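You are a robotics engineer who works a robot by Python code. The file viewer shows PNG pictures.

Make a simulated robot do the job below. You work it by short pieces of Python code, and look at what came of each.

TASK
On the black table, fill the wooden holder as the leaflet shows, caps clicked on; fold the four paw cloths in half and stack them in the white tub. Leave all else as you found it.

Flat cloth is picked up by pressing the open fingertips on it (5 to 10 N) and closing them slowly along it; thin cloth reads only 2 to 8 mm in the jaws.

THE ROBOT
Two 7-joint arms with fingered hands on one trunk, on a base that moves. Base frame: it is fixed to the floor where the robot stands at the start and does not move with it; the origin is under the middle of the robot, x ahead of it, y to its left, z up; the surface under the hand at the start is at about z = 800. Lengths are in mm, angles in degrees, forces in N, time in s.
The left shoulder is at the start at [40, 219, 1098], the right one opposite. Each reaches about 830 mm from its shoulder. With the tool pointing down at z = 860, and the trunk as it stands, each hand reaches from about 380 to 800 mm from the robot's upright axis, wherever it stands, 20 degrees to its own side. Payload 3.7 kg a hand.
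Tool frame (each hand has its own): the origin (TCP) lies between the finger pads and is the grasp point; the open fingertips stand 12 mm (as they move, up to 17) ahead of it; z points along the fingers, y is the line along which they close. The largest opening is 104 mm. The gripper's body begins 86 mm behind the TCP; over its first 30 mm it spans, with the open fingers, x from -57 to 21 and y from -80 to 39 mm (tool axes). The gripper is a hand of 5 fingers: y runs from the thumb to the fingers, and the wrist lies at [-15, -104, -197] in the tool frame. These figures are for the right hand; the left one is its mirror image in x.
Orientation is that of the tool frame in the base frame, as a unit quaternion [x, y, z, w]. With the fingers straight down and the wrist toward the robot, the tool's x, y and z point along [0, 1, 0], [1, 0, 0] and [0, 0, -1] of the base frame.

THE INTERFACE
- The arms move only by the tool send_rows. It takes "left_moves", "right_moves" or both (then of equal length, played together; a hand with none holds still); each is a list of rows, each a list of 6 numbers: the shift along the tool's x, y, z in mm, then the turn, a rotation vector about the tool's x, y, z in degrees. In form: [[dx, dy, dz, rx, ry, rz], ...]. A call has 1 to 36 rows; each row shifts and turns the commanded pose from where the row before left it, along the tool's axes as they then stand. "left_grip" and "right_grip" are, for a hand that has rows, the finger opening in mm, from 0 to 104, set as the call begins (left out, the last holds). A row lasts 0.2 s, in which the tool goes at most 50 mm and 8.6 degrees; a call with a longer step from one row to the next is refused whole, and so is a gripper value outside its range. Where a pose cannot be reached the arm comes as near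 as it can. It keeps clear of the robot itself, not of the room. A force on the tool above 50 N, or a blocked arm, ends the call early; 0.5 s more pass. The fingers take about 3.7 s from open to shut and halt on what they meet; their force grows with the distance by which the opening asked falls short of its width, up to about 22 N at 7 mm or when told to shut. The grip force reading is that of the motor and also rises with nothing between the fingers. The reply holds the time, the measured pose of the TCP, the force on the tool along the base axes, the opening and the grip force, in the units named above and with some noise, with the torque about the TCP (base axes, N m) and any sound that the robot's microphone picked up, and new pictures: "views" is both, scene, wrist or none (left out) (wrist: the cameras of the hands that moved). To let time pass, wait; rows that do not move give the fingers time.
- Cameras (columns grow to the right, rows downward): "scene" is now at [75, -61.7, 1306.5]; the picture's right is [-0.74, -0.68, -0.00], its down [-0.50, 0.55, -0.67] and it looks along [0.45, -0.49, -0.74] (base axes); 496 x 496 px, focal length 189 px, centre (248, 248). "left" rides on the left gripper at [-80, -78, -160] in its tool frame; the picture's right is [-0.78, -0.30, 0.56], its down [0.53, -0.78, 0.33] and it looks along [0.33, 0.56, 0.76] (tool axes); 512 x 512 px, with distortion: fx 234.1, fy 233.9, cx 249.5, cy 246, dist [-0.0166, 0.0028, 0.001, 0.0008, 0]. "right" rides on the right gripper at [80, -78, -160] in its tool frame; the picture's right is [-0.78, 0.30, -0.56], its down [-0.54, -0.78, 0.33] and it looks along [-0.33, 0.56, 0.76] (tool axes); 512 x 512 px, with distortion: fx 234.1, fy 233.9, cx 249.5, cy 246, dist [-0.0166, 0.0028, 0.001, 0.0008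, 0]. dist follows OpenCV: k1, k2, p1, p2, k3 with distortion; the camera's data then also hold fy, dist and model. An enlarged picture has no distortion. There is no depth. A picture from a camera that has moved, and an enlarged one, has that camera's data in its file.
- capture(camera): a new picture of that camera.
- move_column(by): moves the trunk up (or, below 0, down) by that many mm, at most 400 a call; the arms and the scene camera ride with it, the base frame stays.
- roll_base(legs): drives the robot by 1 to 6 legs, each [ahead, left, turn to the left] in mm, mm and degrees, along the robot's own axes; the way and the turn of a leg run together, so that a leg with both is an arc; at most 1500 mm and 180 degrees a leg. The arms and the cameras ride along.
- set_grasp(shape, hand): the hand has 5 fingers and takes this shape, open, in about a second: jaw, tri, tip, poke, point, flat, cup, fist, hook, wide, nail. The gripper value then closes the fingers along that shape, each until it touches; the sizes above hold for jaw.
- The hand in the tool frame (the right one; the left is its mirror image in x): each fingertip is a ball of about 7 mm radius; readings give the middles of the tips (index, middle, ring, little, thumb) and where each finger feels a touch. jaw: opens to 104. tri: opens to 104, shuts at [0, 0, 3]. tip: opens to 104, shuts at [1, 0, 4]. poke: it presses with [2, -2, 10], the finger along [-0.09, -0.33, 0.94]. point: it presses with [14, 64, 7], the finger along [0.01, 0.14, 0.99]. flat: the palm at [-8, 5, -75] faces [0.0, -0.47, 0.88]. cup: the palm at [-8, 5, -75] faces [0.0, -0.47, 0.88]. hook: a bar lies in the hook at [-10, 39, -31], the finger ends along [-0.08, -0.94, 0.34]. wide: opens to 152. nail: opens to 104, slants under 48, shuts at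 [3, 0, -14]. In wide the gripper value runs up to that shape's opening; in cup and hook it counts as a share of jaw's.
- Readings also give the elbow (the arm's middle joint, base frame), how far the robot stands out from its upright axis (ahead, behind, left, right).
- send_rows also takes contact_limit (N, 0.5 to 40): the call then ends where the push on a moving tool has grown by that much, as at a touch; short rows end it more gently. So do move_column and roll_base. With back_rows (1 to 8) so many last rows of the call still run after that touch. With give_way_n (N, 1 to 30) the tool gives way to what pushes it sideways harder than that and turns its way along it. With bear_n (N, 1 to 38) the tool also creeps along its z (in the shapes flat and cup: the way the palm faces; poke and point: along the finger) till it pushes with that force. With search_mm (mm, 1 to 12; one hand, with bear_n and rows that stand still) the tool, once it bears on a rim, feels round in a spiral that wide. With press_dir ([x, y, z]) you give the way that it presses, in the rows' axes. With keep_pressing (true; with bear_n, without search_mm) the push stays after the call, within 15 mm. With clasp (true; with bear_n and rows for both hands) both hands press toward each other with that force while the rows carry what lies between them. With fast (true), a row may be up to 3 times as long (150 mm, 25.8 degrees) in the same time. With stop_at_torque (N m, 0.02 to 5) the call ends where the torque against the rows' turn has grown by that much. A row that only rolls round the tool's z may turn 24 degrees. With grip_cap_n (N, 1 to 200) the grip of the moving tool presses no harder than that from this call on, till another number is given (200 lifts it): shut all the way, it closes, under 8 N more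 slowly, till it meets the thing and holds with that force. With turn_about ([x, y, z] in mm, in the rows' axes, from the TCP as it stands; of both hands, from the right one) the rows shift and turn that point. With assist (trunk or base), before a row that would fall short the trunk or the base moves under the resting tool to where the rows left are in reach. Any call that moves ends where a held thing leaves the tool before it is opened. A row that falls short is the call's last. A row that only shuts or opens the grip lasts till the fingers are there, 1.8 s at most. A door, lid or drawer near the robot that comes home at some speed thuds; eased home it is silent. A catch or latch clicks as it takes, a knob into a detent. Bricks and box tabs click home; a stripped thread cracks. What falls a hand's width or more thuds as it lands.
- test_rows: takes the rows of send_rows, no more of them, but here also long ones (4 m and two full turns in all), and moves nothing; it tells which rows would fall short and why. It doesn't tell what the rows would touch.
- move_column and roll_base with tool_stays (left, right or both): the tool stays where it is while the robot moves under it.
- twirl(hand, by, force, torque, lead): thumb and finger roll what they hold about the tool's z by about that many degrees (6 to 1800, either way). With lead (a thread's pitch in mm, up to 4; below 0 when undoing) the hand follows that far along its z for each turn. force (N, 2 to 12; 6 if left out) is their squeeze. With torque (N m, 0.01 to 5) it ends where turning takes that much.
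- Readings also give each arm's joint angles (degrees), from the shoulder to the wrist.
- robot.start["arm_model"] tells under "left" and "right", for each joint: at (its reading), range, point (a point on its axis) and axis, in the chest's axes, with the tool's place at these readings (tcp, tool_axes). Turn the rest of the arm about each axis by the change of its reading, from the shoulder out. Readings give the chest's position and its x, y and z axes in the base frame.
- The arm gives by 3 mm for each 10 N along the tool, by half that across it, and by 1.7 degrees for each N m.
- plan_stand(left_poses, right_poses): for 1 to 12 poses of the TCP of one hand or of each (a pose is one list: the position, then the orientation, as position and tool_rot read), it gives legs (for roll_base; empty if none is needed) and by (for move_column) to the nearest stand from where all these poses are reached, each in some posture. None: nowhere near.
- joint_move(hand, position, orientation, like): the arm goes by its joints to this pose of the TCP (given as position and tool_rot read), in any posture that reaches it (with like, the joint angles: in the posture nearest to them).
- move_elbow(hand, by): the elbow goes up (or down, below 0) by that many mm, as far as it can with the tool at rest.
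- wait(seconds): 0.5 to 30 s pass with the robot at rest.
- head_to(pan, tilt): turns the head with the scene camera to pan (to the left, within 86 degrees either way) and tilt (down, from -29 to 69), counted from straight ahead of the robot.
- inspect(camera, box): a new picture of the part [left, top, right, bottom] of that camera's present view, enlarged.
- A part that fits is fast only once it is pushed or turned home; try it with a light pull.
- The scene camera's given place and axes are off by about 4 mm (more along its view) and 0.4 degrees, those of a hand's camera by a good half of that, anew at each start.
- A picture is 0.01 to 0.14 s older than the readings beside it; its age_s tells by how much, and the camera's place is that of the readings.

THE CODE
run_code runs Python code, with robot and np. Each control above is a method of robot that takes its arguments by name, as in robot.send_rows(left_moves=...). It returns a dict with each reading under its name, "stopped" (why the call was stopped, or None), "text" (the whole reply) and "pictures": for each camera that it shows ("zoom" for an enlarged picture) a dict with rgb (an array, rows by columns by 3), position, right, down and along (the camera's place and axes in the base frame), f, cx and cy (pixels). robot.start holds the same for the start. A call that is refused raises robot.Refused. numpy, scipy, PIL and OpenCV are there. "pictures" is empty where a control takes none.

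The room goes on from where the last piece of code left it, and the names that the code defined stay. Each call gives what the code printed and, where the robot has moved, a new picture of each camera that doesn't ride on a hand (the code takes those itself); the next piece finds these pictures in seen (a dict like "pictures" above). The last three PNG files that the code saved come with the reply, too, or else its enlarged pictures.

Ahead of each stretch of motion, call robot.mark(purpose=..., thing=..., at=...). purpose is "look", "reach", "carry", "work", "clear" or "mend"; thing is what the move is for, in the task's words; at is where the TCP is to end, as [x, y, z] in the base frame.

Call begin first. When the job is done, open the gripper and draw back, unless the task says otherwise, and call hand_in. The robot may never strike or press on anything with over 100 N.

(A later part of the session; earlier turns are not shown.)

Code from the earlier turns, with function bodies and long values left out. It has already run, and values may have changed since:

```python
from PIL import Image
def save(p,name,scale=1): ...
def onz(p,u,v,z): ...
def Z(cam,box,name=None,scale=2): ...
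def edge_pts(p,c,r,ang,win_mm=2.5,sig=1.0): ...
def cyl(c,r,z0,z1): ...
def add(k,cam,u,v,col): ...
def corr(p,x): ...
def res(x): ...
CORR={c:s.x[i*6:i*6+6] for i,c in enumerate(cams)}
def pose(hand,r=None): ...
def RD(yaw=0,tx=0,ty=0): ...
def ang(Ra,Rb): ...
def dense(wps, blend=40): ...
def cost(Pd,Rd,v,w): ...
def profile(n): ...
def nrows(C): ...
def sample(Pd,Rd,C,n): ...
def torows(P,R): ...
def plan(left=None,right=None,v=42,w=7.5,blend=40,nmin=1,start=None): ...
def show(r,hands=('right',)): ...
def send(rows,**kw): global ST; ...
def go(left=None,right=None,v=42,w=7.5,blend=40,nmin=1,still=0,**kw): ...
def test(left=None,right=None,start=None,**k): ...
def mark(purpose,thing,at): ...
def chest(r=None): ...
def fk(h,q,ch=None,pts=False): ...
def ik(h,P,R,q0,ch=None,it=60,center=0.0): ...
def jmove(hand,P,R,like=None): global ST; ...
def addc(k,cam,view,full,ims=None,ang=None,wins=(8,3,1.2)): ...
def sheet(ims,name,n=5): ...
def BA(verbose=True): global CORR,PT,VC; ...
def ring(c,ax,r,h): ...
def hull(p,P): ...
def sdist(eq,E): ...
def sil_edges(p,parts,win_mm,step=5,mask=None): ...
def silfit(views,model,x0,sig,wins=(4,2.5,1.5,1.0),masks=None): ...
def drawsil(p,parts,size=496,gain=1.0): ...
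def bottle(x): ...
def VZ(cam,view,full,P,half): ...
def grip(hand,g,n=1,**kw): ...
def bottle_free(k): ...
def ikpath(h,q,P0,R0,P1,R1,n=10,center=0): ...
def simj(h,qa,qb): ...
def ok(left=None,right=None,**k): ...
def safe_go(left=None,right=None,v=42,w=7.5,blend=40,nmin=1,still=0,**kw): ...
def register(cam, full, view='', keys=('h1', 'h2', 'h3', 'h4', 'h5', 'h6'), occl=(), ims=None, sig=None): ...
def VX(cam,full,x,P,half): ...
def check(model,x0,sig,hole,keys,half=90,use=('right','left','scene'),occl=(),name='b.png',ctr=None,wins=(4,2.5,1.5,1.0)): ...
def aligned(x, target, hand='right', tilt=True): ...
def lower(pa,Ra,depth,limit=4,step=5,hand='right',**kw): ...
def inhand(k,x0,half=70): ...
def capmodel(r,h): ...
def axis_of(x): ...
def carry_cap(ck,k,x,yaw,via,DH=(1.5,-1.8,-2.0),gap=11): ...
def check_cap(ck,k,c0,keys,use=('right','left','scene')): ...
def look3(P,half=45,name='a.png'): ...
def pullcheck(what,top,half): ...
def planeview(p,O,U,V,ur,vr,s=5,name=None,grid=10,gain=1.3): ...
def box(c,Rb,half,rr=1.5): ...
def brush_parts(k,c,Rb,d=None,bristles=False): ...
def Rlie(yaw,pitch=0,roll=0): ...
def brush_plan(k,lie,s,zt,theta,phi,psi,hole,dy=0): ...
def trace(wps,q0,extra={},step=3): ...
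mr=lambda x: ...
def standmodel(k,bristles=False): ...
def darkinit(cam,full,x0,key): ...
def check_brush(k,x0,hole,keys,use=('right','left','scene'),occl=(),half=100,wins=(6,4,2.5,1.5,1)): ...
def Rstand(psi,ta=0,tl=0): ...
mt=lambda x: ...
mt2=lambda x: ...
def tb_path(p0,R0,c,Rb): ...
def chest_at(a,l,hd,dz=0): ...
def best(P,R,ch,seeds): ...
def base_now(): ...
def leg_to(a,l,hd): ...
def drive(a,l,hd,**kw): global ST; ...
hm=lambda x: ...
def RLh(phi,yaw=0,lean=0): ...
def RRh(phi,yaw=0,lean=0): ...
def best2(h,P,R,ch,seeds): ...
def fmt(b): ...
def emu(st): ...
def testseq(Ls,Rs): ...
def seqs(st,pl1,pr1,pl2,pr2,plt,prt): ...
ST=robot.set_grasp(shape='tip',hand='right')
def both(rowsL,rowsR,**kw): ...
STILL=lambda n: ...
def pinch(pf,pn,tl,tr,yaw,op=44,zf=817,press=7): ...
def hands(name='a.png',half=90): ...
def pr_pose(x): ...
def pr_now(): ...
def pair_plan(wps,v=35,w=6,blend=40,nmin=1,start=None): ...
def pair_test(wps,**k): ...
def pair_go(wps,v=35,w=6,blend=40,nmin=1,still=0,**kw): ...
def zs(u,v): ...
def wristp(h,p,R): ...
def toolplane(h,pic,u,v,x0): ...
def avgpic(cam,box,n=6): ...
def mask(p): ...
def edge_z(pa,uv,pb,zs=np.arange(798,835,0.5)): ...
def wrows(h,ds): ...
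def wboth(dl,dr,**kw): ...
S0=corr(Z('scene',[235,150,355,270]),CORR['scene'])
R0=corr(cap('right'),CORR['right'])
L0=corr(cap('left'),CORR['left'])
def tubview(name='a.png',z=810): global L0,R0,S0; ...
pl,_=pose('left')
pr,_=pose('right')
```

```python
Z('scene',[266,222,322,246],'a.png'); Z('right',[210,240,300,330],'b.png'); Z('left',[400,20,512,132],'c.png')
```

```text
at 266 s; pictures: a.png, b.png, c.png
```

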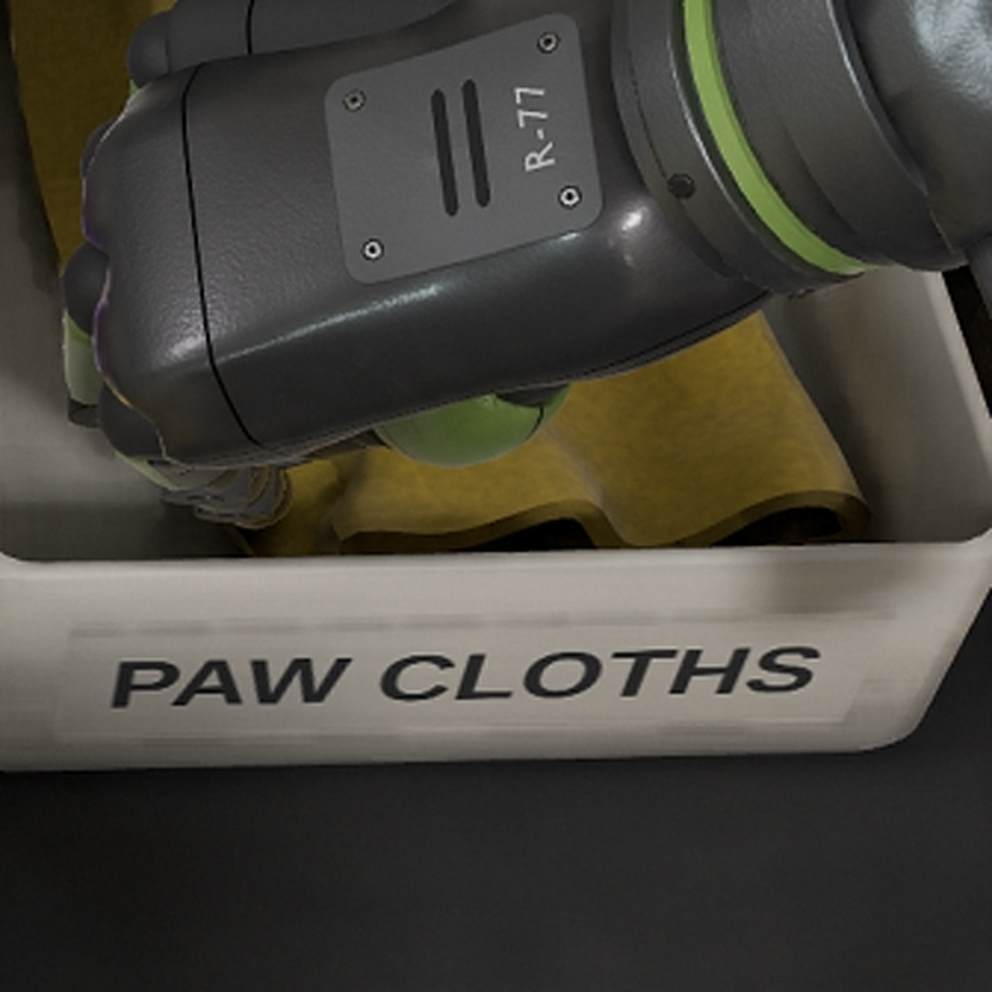

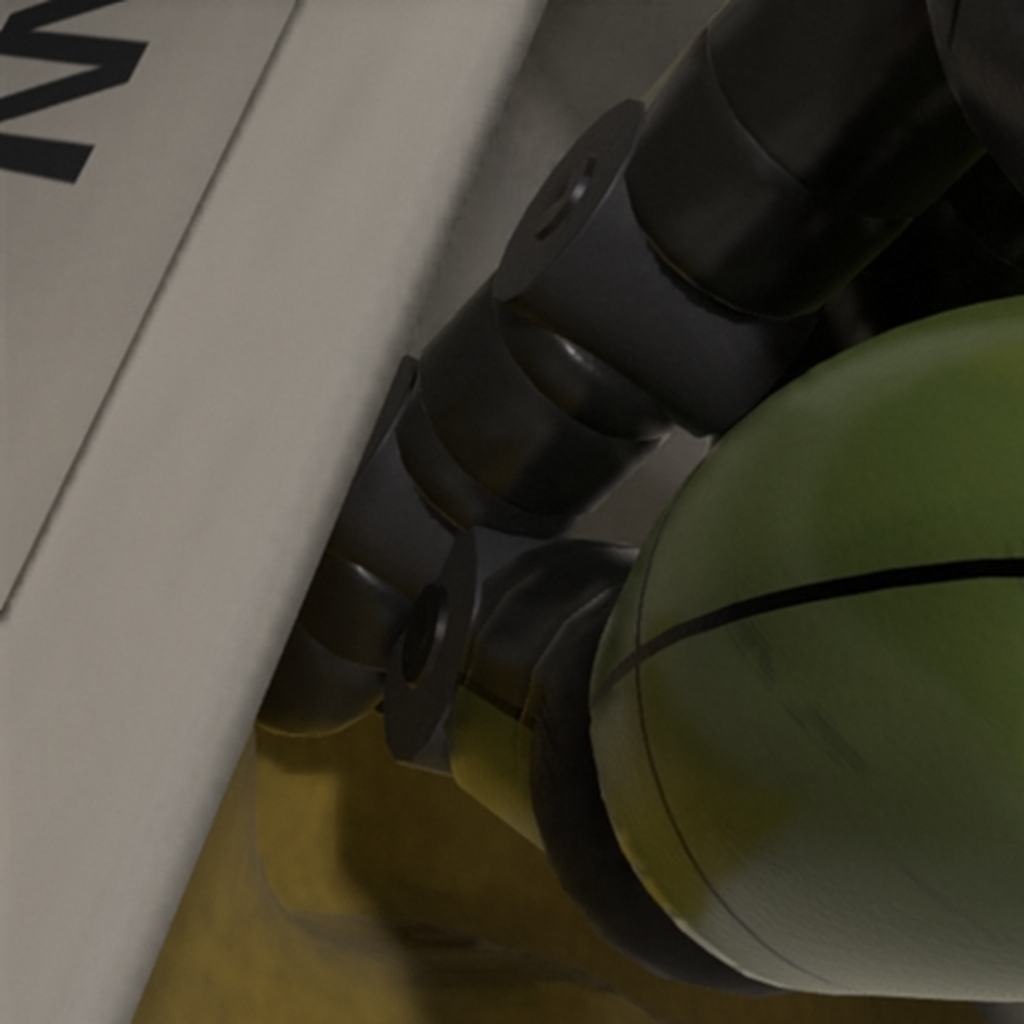

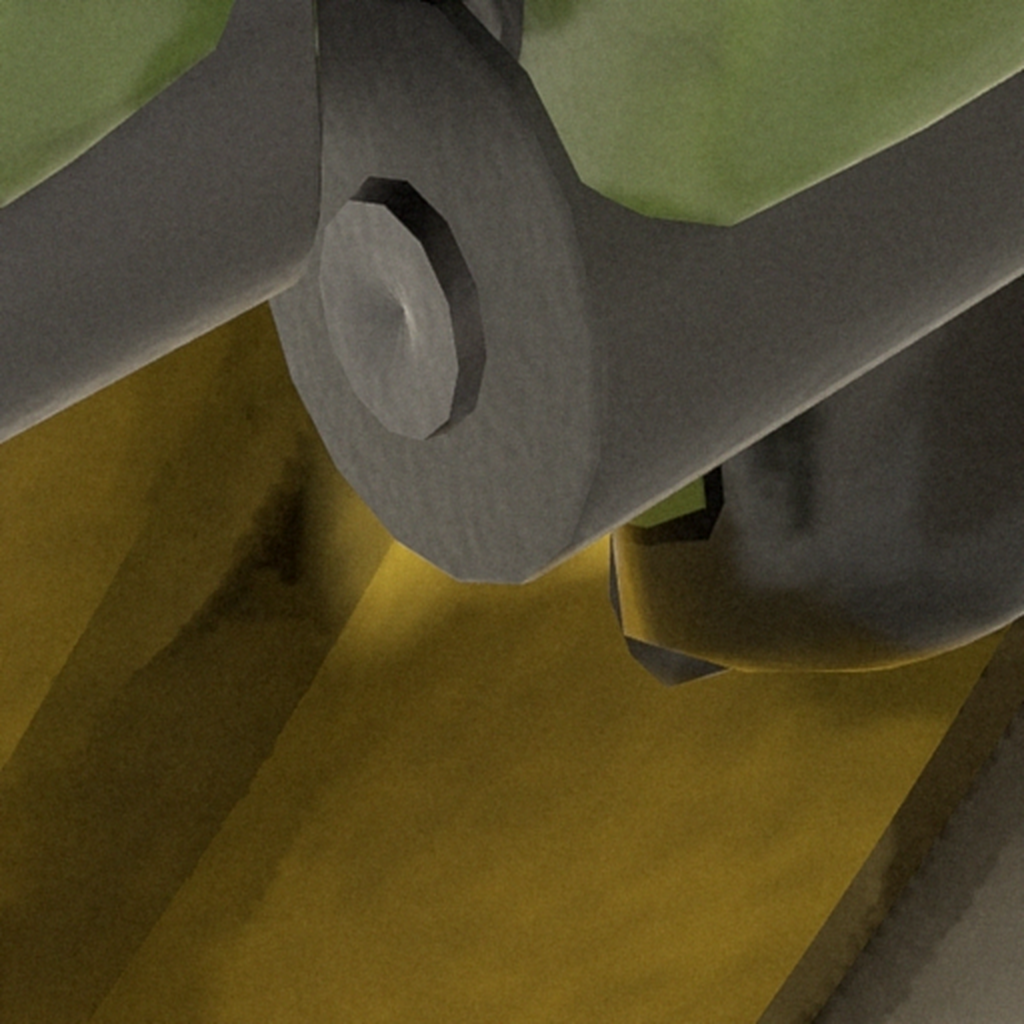

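```python
mark('mend','yellow paw cloth: overhanging top layer',[718,-425,852])
pl,_=pose('left'); pr,_=pose('right')
safe_go(left=[([pl[0]+1,pl[1]-2,836],RLh(27,5),10),([718,-425,856],RLh(27,4))],
        right=[([pr[0],pr[1]-1,830],RRh(24,5),10),([538,-425,850],RRh(24,4))],v=8)
print(ST['left_fingertips'][0],ST['left_fingertips'][4],ST['right_fingertips'][0],ST['right_fingertips'][4])
tubview(z=804); save(S0,'b.png',2); Image.fromarray(np.hstack([L0['rgb'],R0['rgb']])).resize((1536,768),Image.LANCZOS).save('c.png')
```

```text
left p [ 719.  -423.7  851.4] eul [ 26.8   0.1 -85.9] F [ 0.2 -0.2 -0.8] open 0.0 grip 14.0 q [ 73.  15. -65.  56.  69. -52. -46.]
right p [ 538.3 -425.2  848.3] eul [-23.8   0.2  94. ] F [ 0.1 -0.7 -0.3] open 0.0 grip 3.0 q [ 74.  28. -78.  88.  94. -55. -64.]
t 268.4 stopped None ["left joints allow a turn about the tool's z of: [30.0, -60.0]", "right joints allow a turn about the tool's z of: [170.0, -140.0]"]
[-1.2, 6.1, 4.0] [1.2, -10.3, 3.6] [3.6, -2.5, 1.7] [-6.5, -1.2, 0.7]
at 268 s; pictures: scene, a.png, b.png, c.png
```

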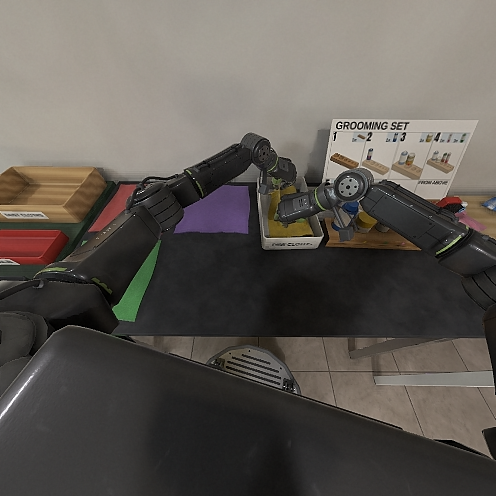

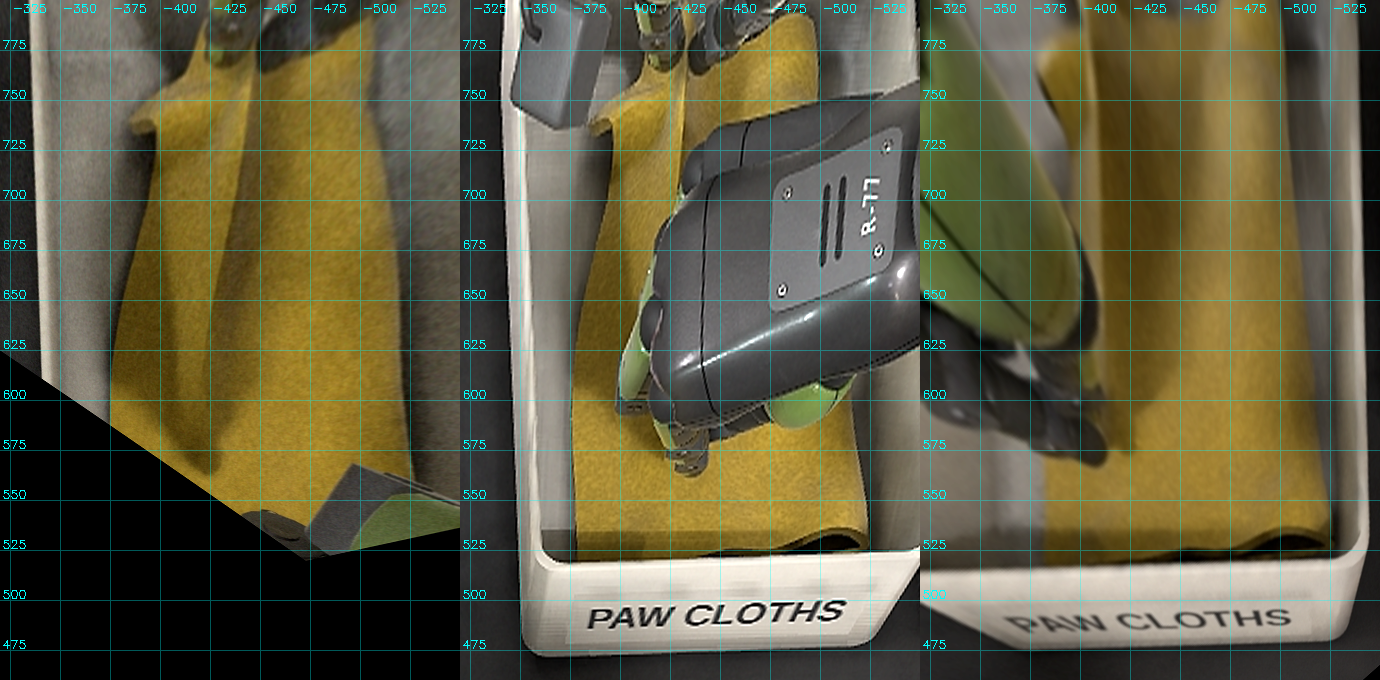

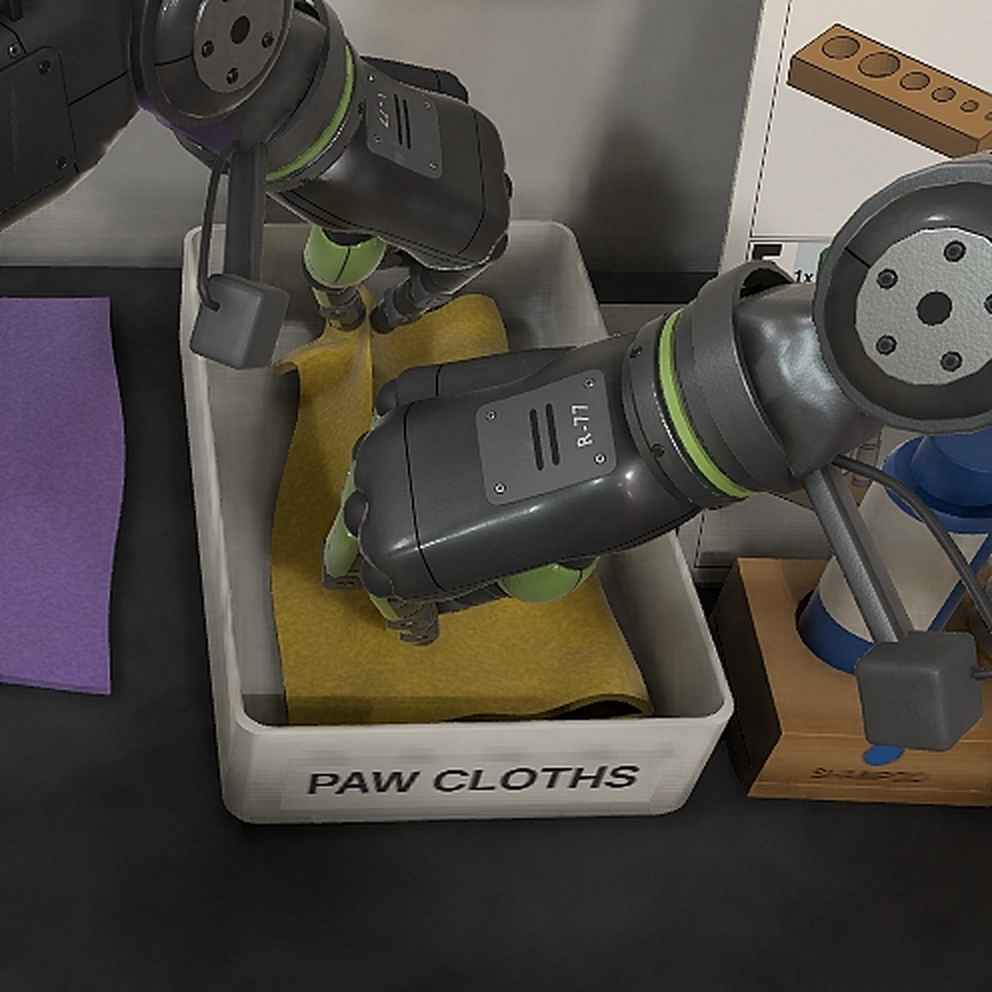

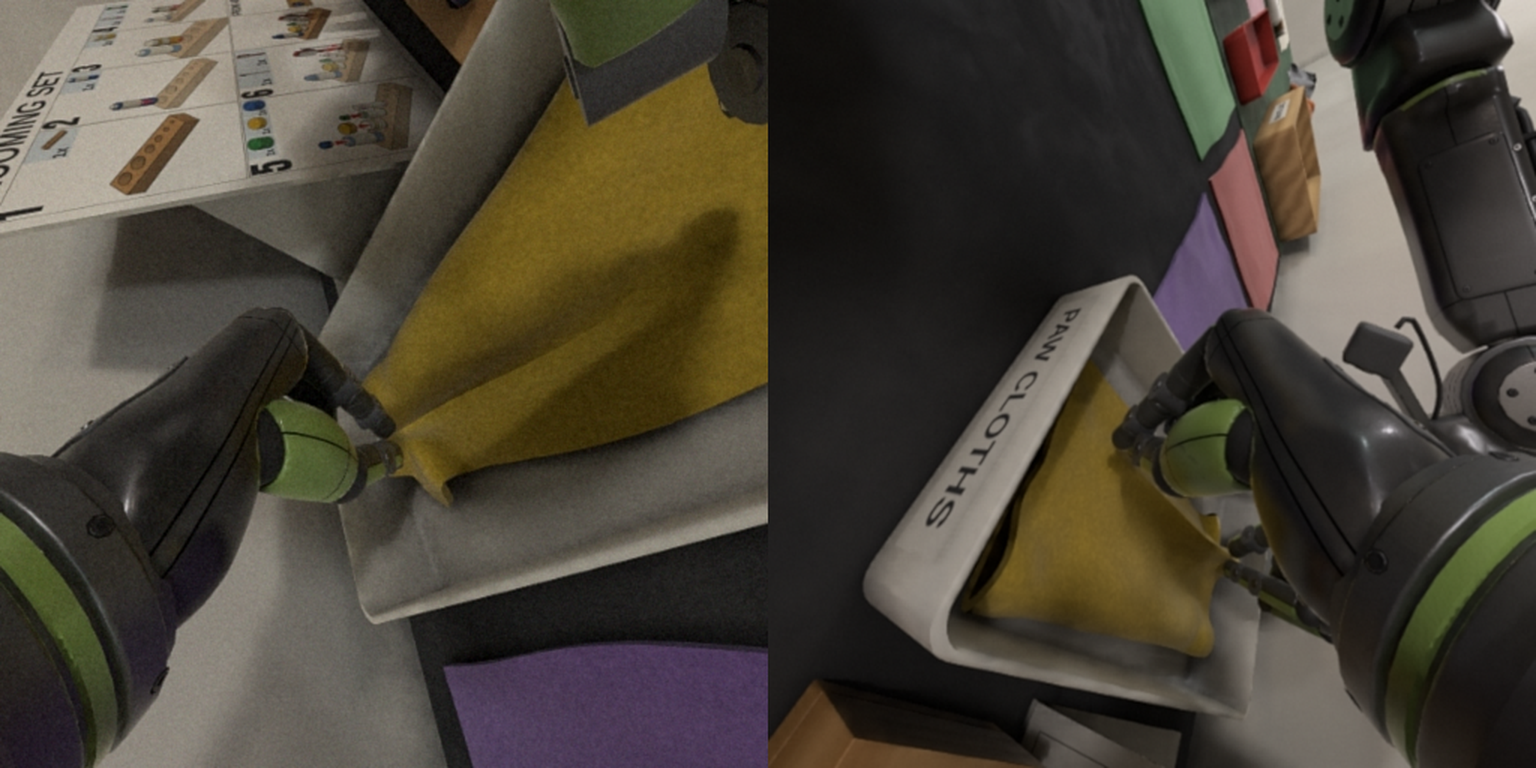

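```python
mark('mend','yellow paw cloth: overhanging top layer, near end',[542,-413,815])
safe_go(right=[([536,-414,838],RRh(24,2),10),([538,-413,821],RRh(24,2))],v=6,nmin=8,right_grip=36)
send({'right_moves':STILL(7)},bear_n=8)
print(ST['right_fingertips'][0],ST['right_fingertips'][4])
Z('scene',[258,205,322,269],'a.png'); Z('right',[190,230,310,350],'b.png')
```

```text
right p [ 538.  -412.9  821.2] eul [-24.1   0.1  92.4] F [ 0.1 -1.   0.2] open 37.2 grip 0.1 q [ 72.  26. -80.  88.  90. -51. -62.]
t 270.4 stopped None ["right joints allow a turn about the tool's z of: [160.0, -140.0]"]
right p [ 542.8 -413.2  815. ] eul [-24.3   0.3  92.3] F [-0.3 -2.3  5.4] open 30.0 grip 2.9 q [ 71.  26. -80.  86.  90. -51. -63.]
t 272.4 stopped None ['left_mean force: [0.15, -0.11, -0.85]', 'right_mean force: [-1.28, -1.14, 4.84]', "right joints allow a turn about the tool's z of: [160.0, -140.0]"]
[1.6, 16.0, 3.0] [-2.6, -18.4, 1.5]
at 273 s; pictures: scene, a.png, b.png
```

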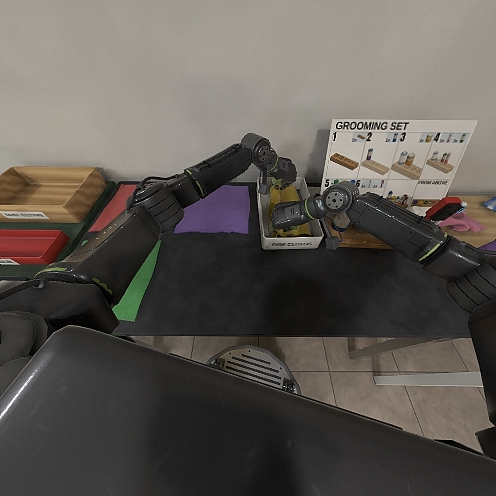

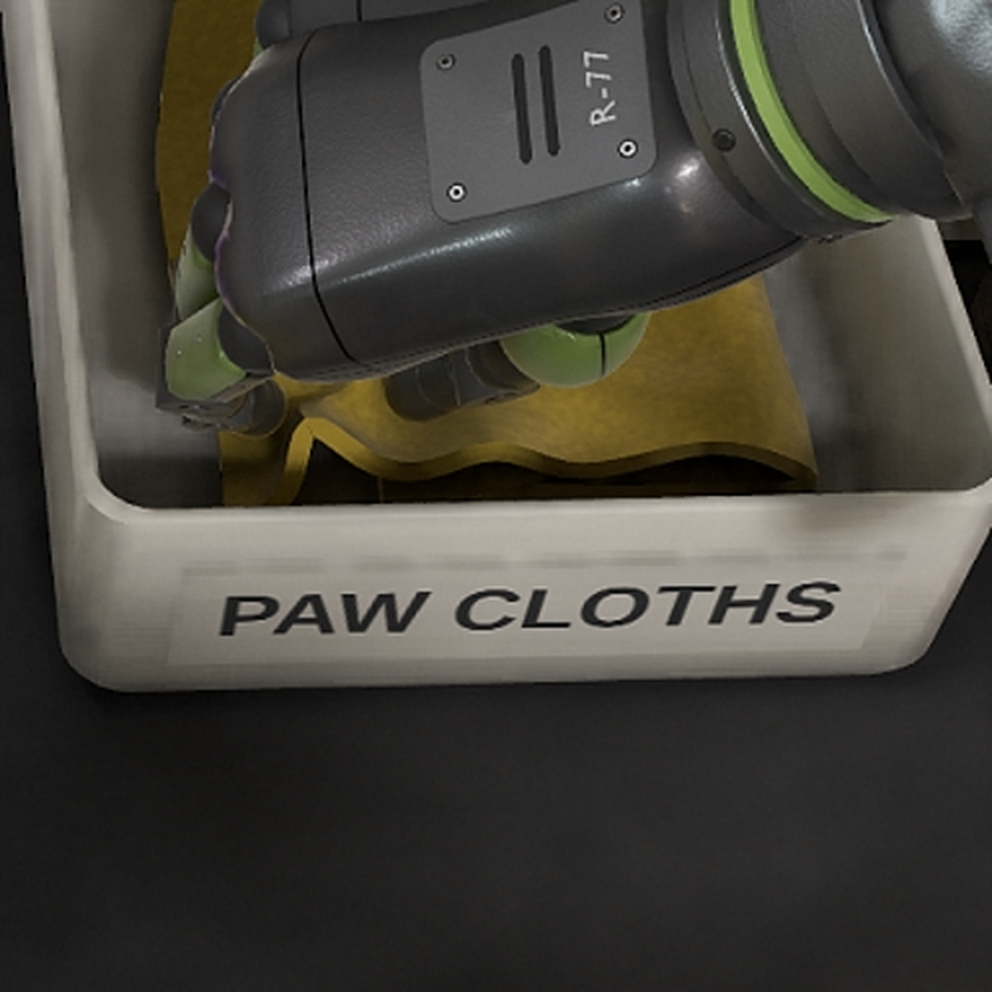

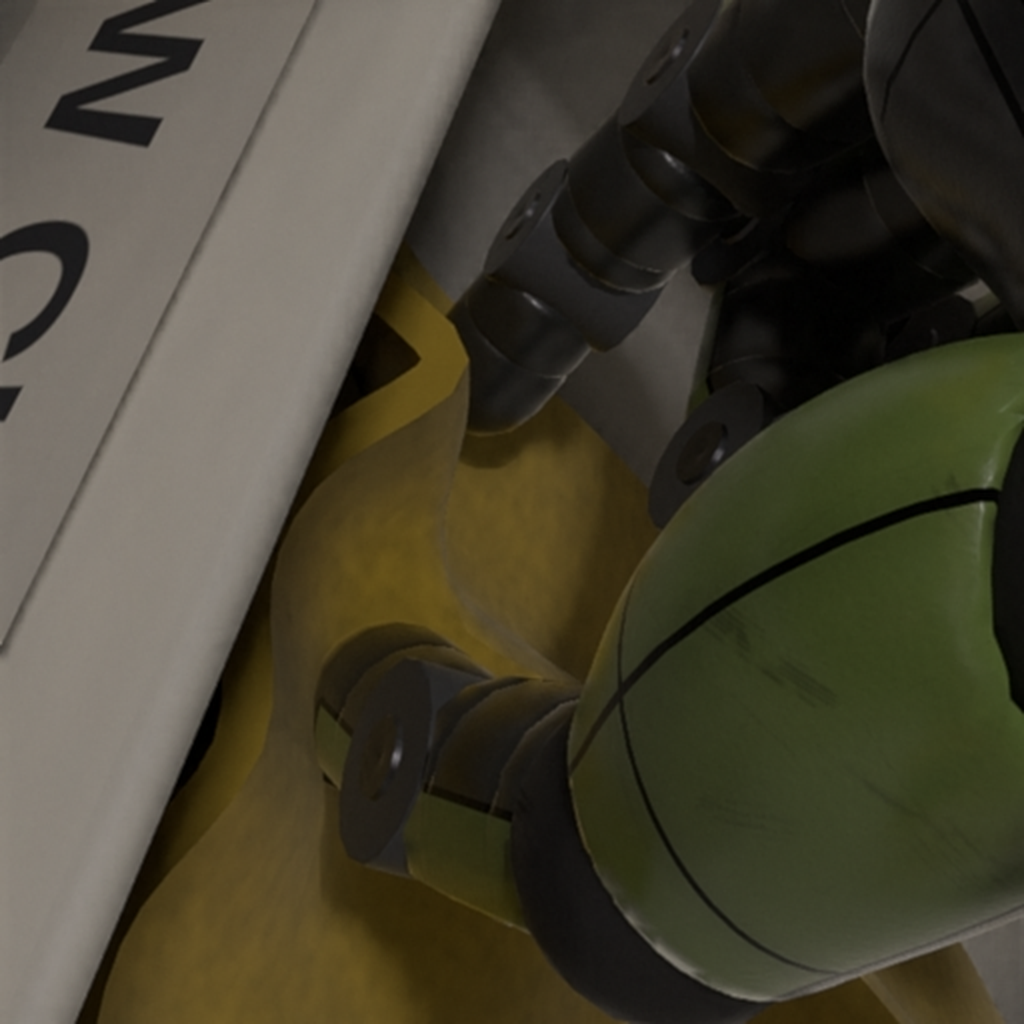

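```python
Sq=corr(Z('scene',[258,205,322,269]),CORR['scene'])
print('bottom edge',onz(Sq,380/2,490/2,803),'top edge',onz(Sq,220/2,490/2,803),'fold',onz(Sq,818/2,478/2,808))
send({'right_moves':STILL(7)},right_grip=0,bear_n=7,grip_cap_n=12)
print(ST['right_fingertips'][0],ST['right_fingertips'][4])
Z('scene',[258,205,322,269],'a.png'); Z('right',[190,230,310,350],'b.png')
```

```text
bottom edge [ 524.5 -420.5  803. ] top edge [ 524.3 -386.5  803. ] fold [ 524.4 -512.3  808. ]
right p [ 543.6 -413.1  814.1] eul [-24.2   0.1  92.2] F [ 0.2 -1.5  7.4] open 14.1 grip 11.8 q [ 71.  26. -79.  86.  90. -51. -63.]
t 277.1 stopped None ['left_mean force: [-0.04, -0.01, -0.86]', 'right_mean force: [-0.38, -1.81, 6.79]', "right joints allow a turn about the tool's z of: [160.0, -140.0]"]
[2.2, 8.6, 1.8] [-1.3, -8.9, 1.2]
at 277 s; pictures: scene, a.png, b.png
```

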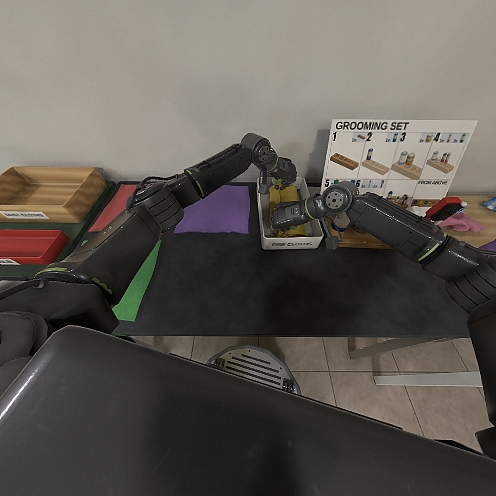

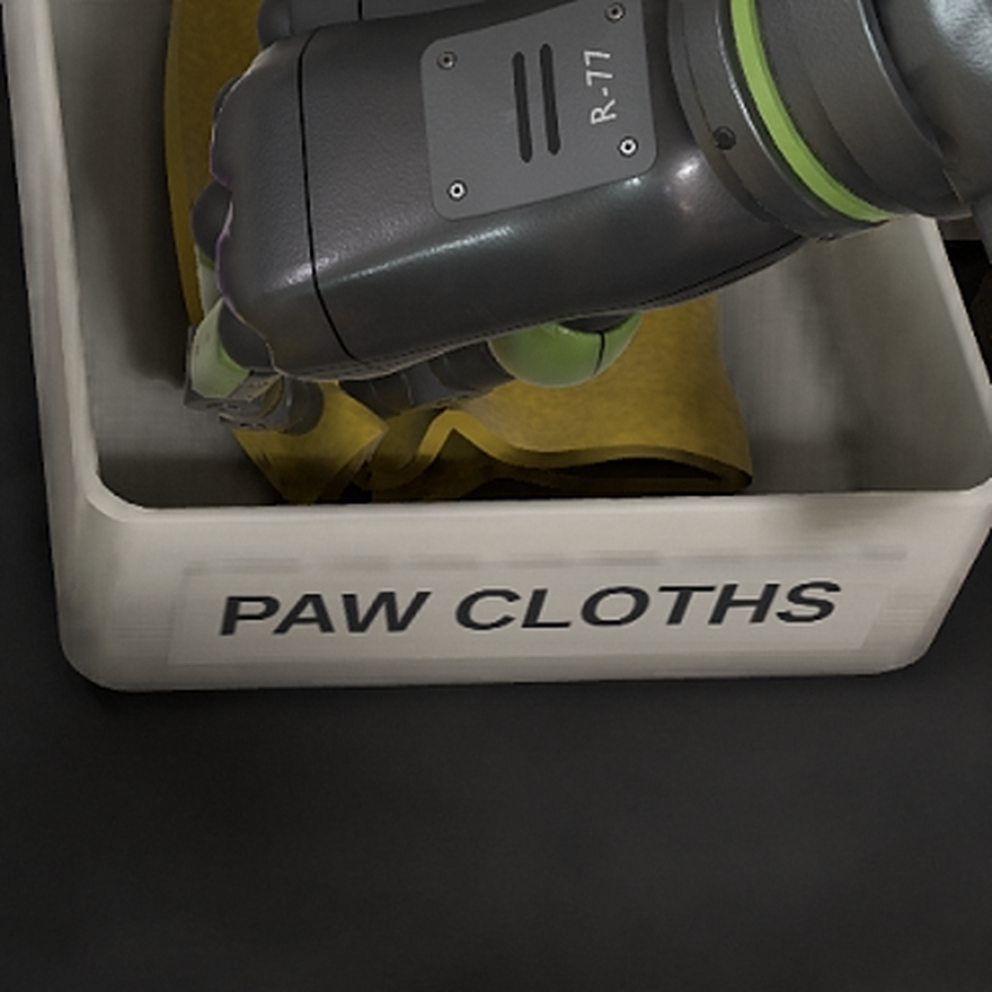

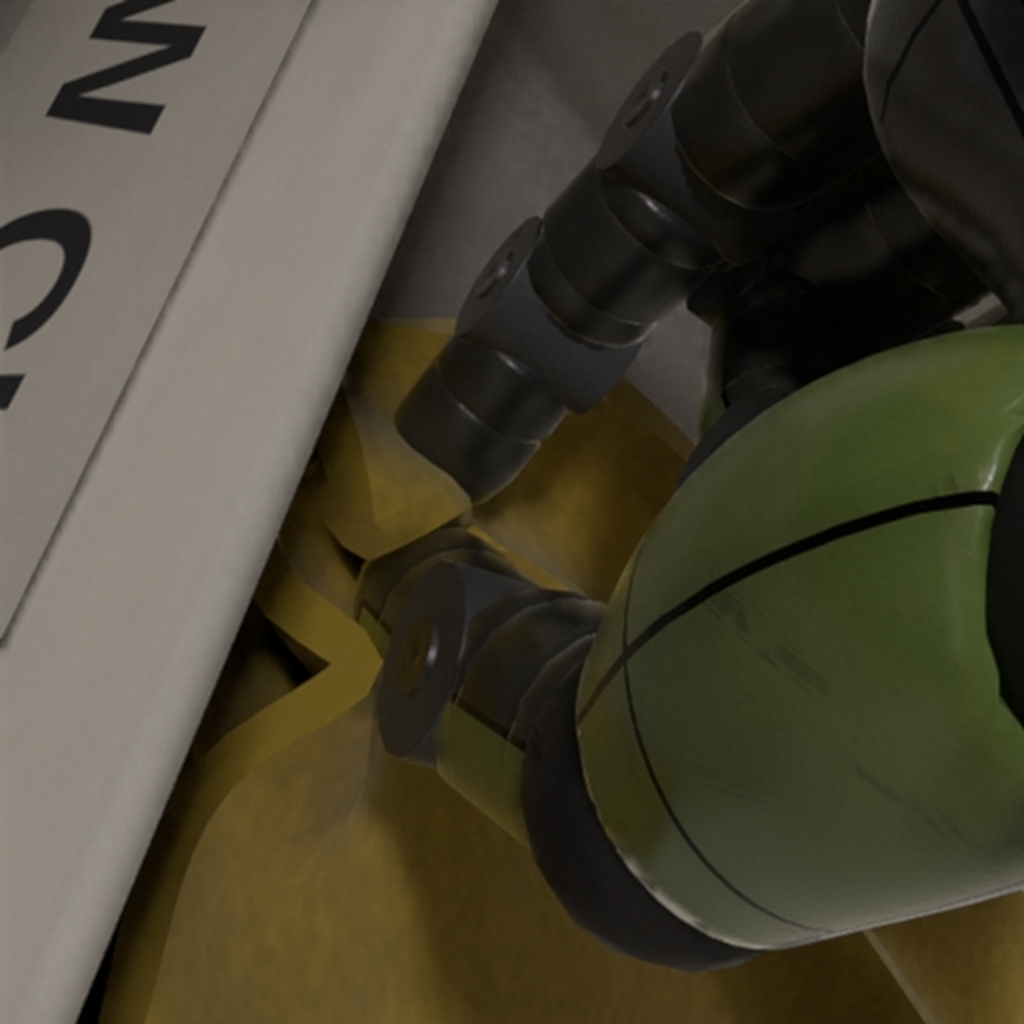

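```python
mark('mend','yellow paw cloth: bring its edges together',[725,-462,872])
safe_go(left=[([721,-432,862],RLh(27,3),10),([725,-462,872],RLh(27,2))],
        right=[([544,-418,850],RRh(24,2),15),([546,-462,872],RRh(24,2))],v=11)
print(ST['left_fingertips'][0],ST['left_fingertips'][4],ST['right_fingertips'][0],ST['right_fingertips'][4])
tubview(z=803); save(S0,'b.png',2); Image.fromarray(np.hstack([L0['rgb'],R0['rgb']])).resize((1536,768),Image.LANCZOS).save('c.png')
```

```text
left p [ 725.4 -460.8  871.2] eul [ 26.9   0.3 -87.8] F [-0.1 -0.1 -0.8] open 0.0 grip 14.3 q [ 76.   7. -64.  44.  71. -53. -52.]
right p [ 545.4 -461.8  868.2] eul [-23.7   0.2  92.1] F [ 0.3 -0.8 -0.1] open 8.7 grip 11.9 q [ 75.  31. -74.  87.  96. -58. -66.]
t 280.1 stopped None ["left joints allow a turn about the tool's z of: [10.0, -60.0]", "right joints allow a turn about the tool's z of: [170.0, -140.0]"]
[-1.2, 6.1, 4.0] [1.2, -10.3, 3.6] [2.0, 8.1, 3.1] [-0.5, -9.6, 2.0]
at 280 s; pictures: scene, a.png, b.png, c.png
```

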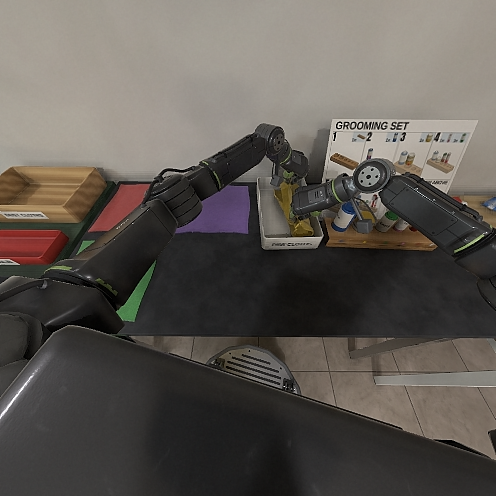

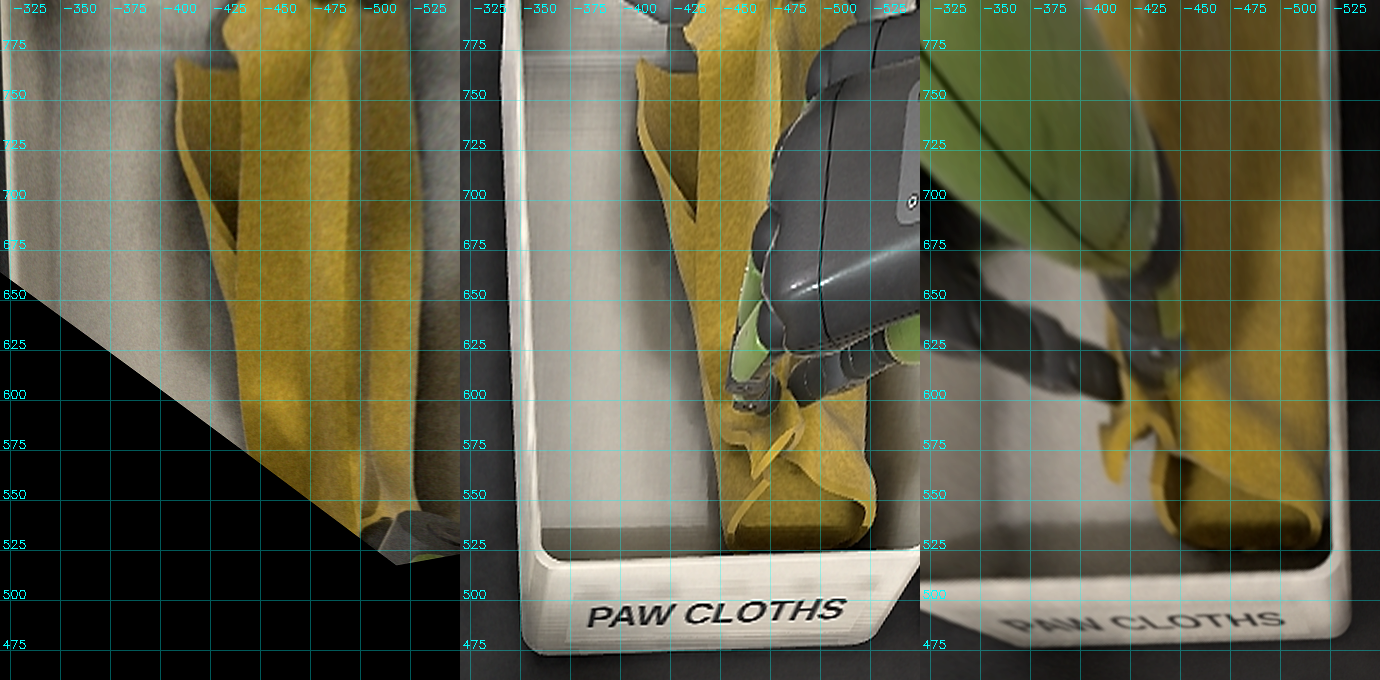

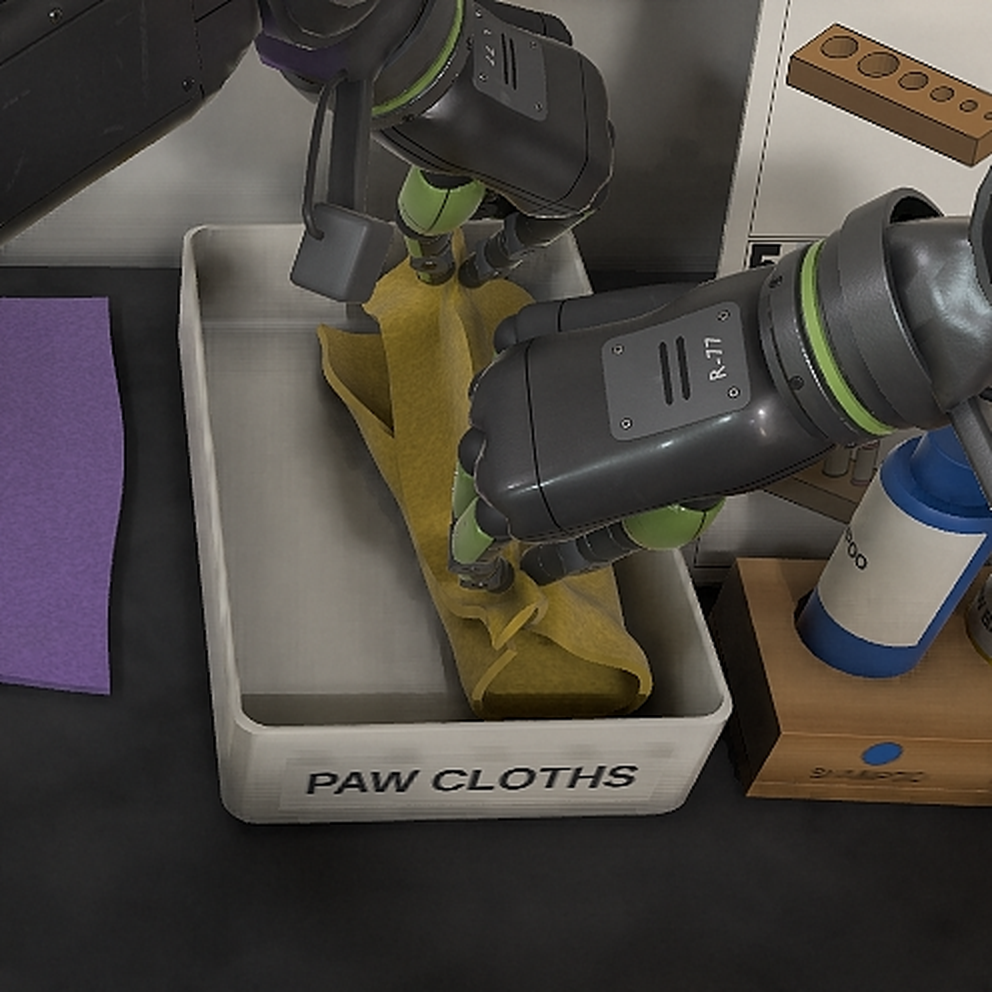

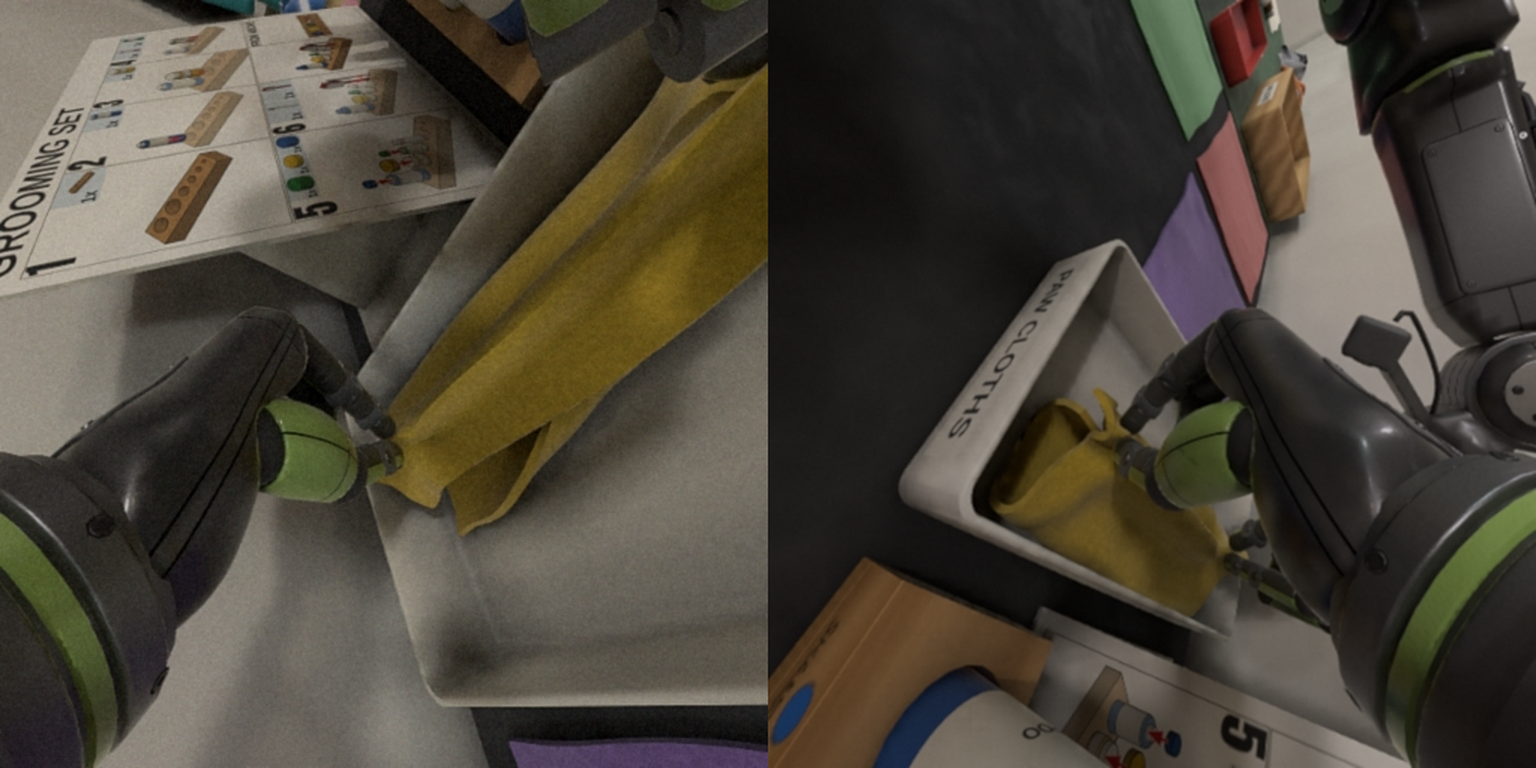

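```python
Sq=corr(Z('scene',[280,205,325,250],'a.png'),CORR['scene']); Rq=corr(Z('right',[130,225,270,365],'b.png'),CORR['right']); Lq=corr(Z('left',[240,240,400,400],'c.png'),CORR['left'])
```

```text
at 280 s; pictures: a.png, b.png, c.png
```

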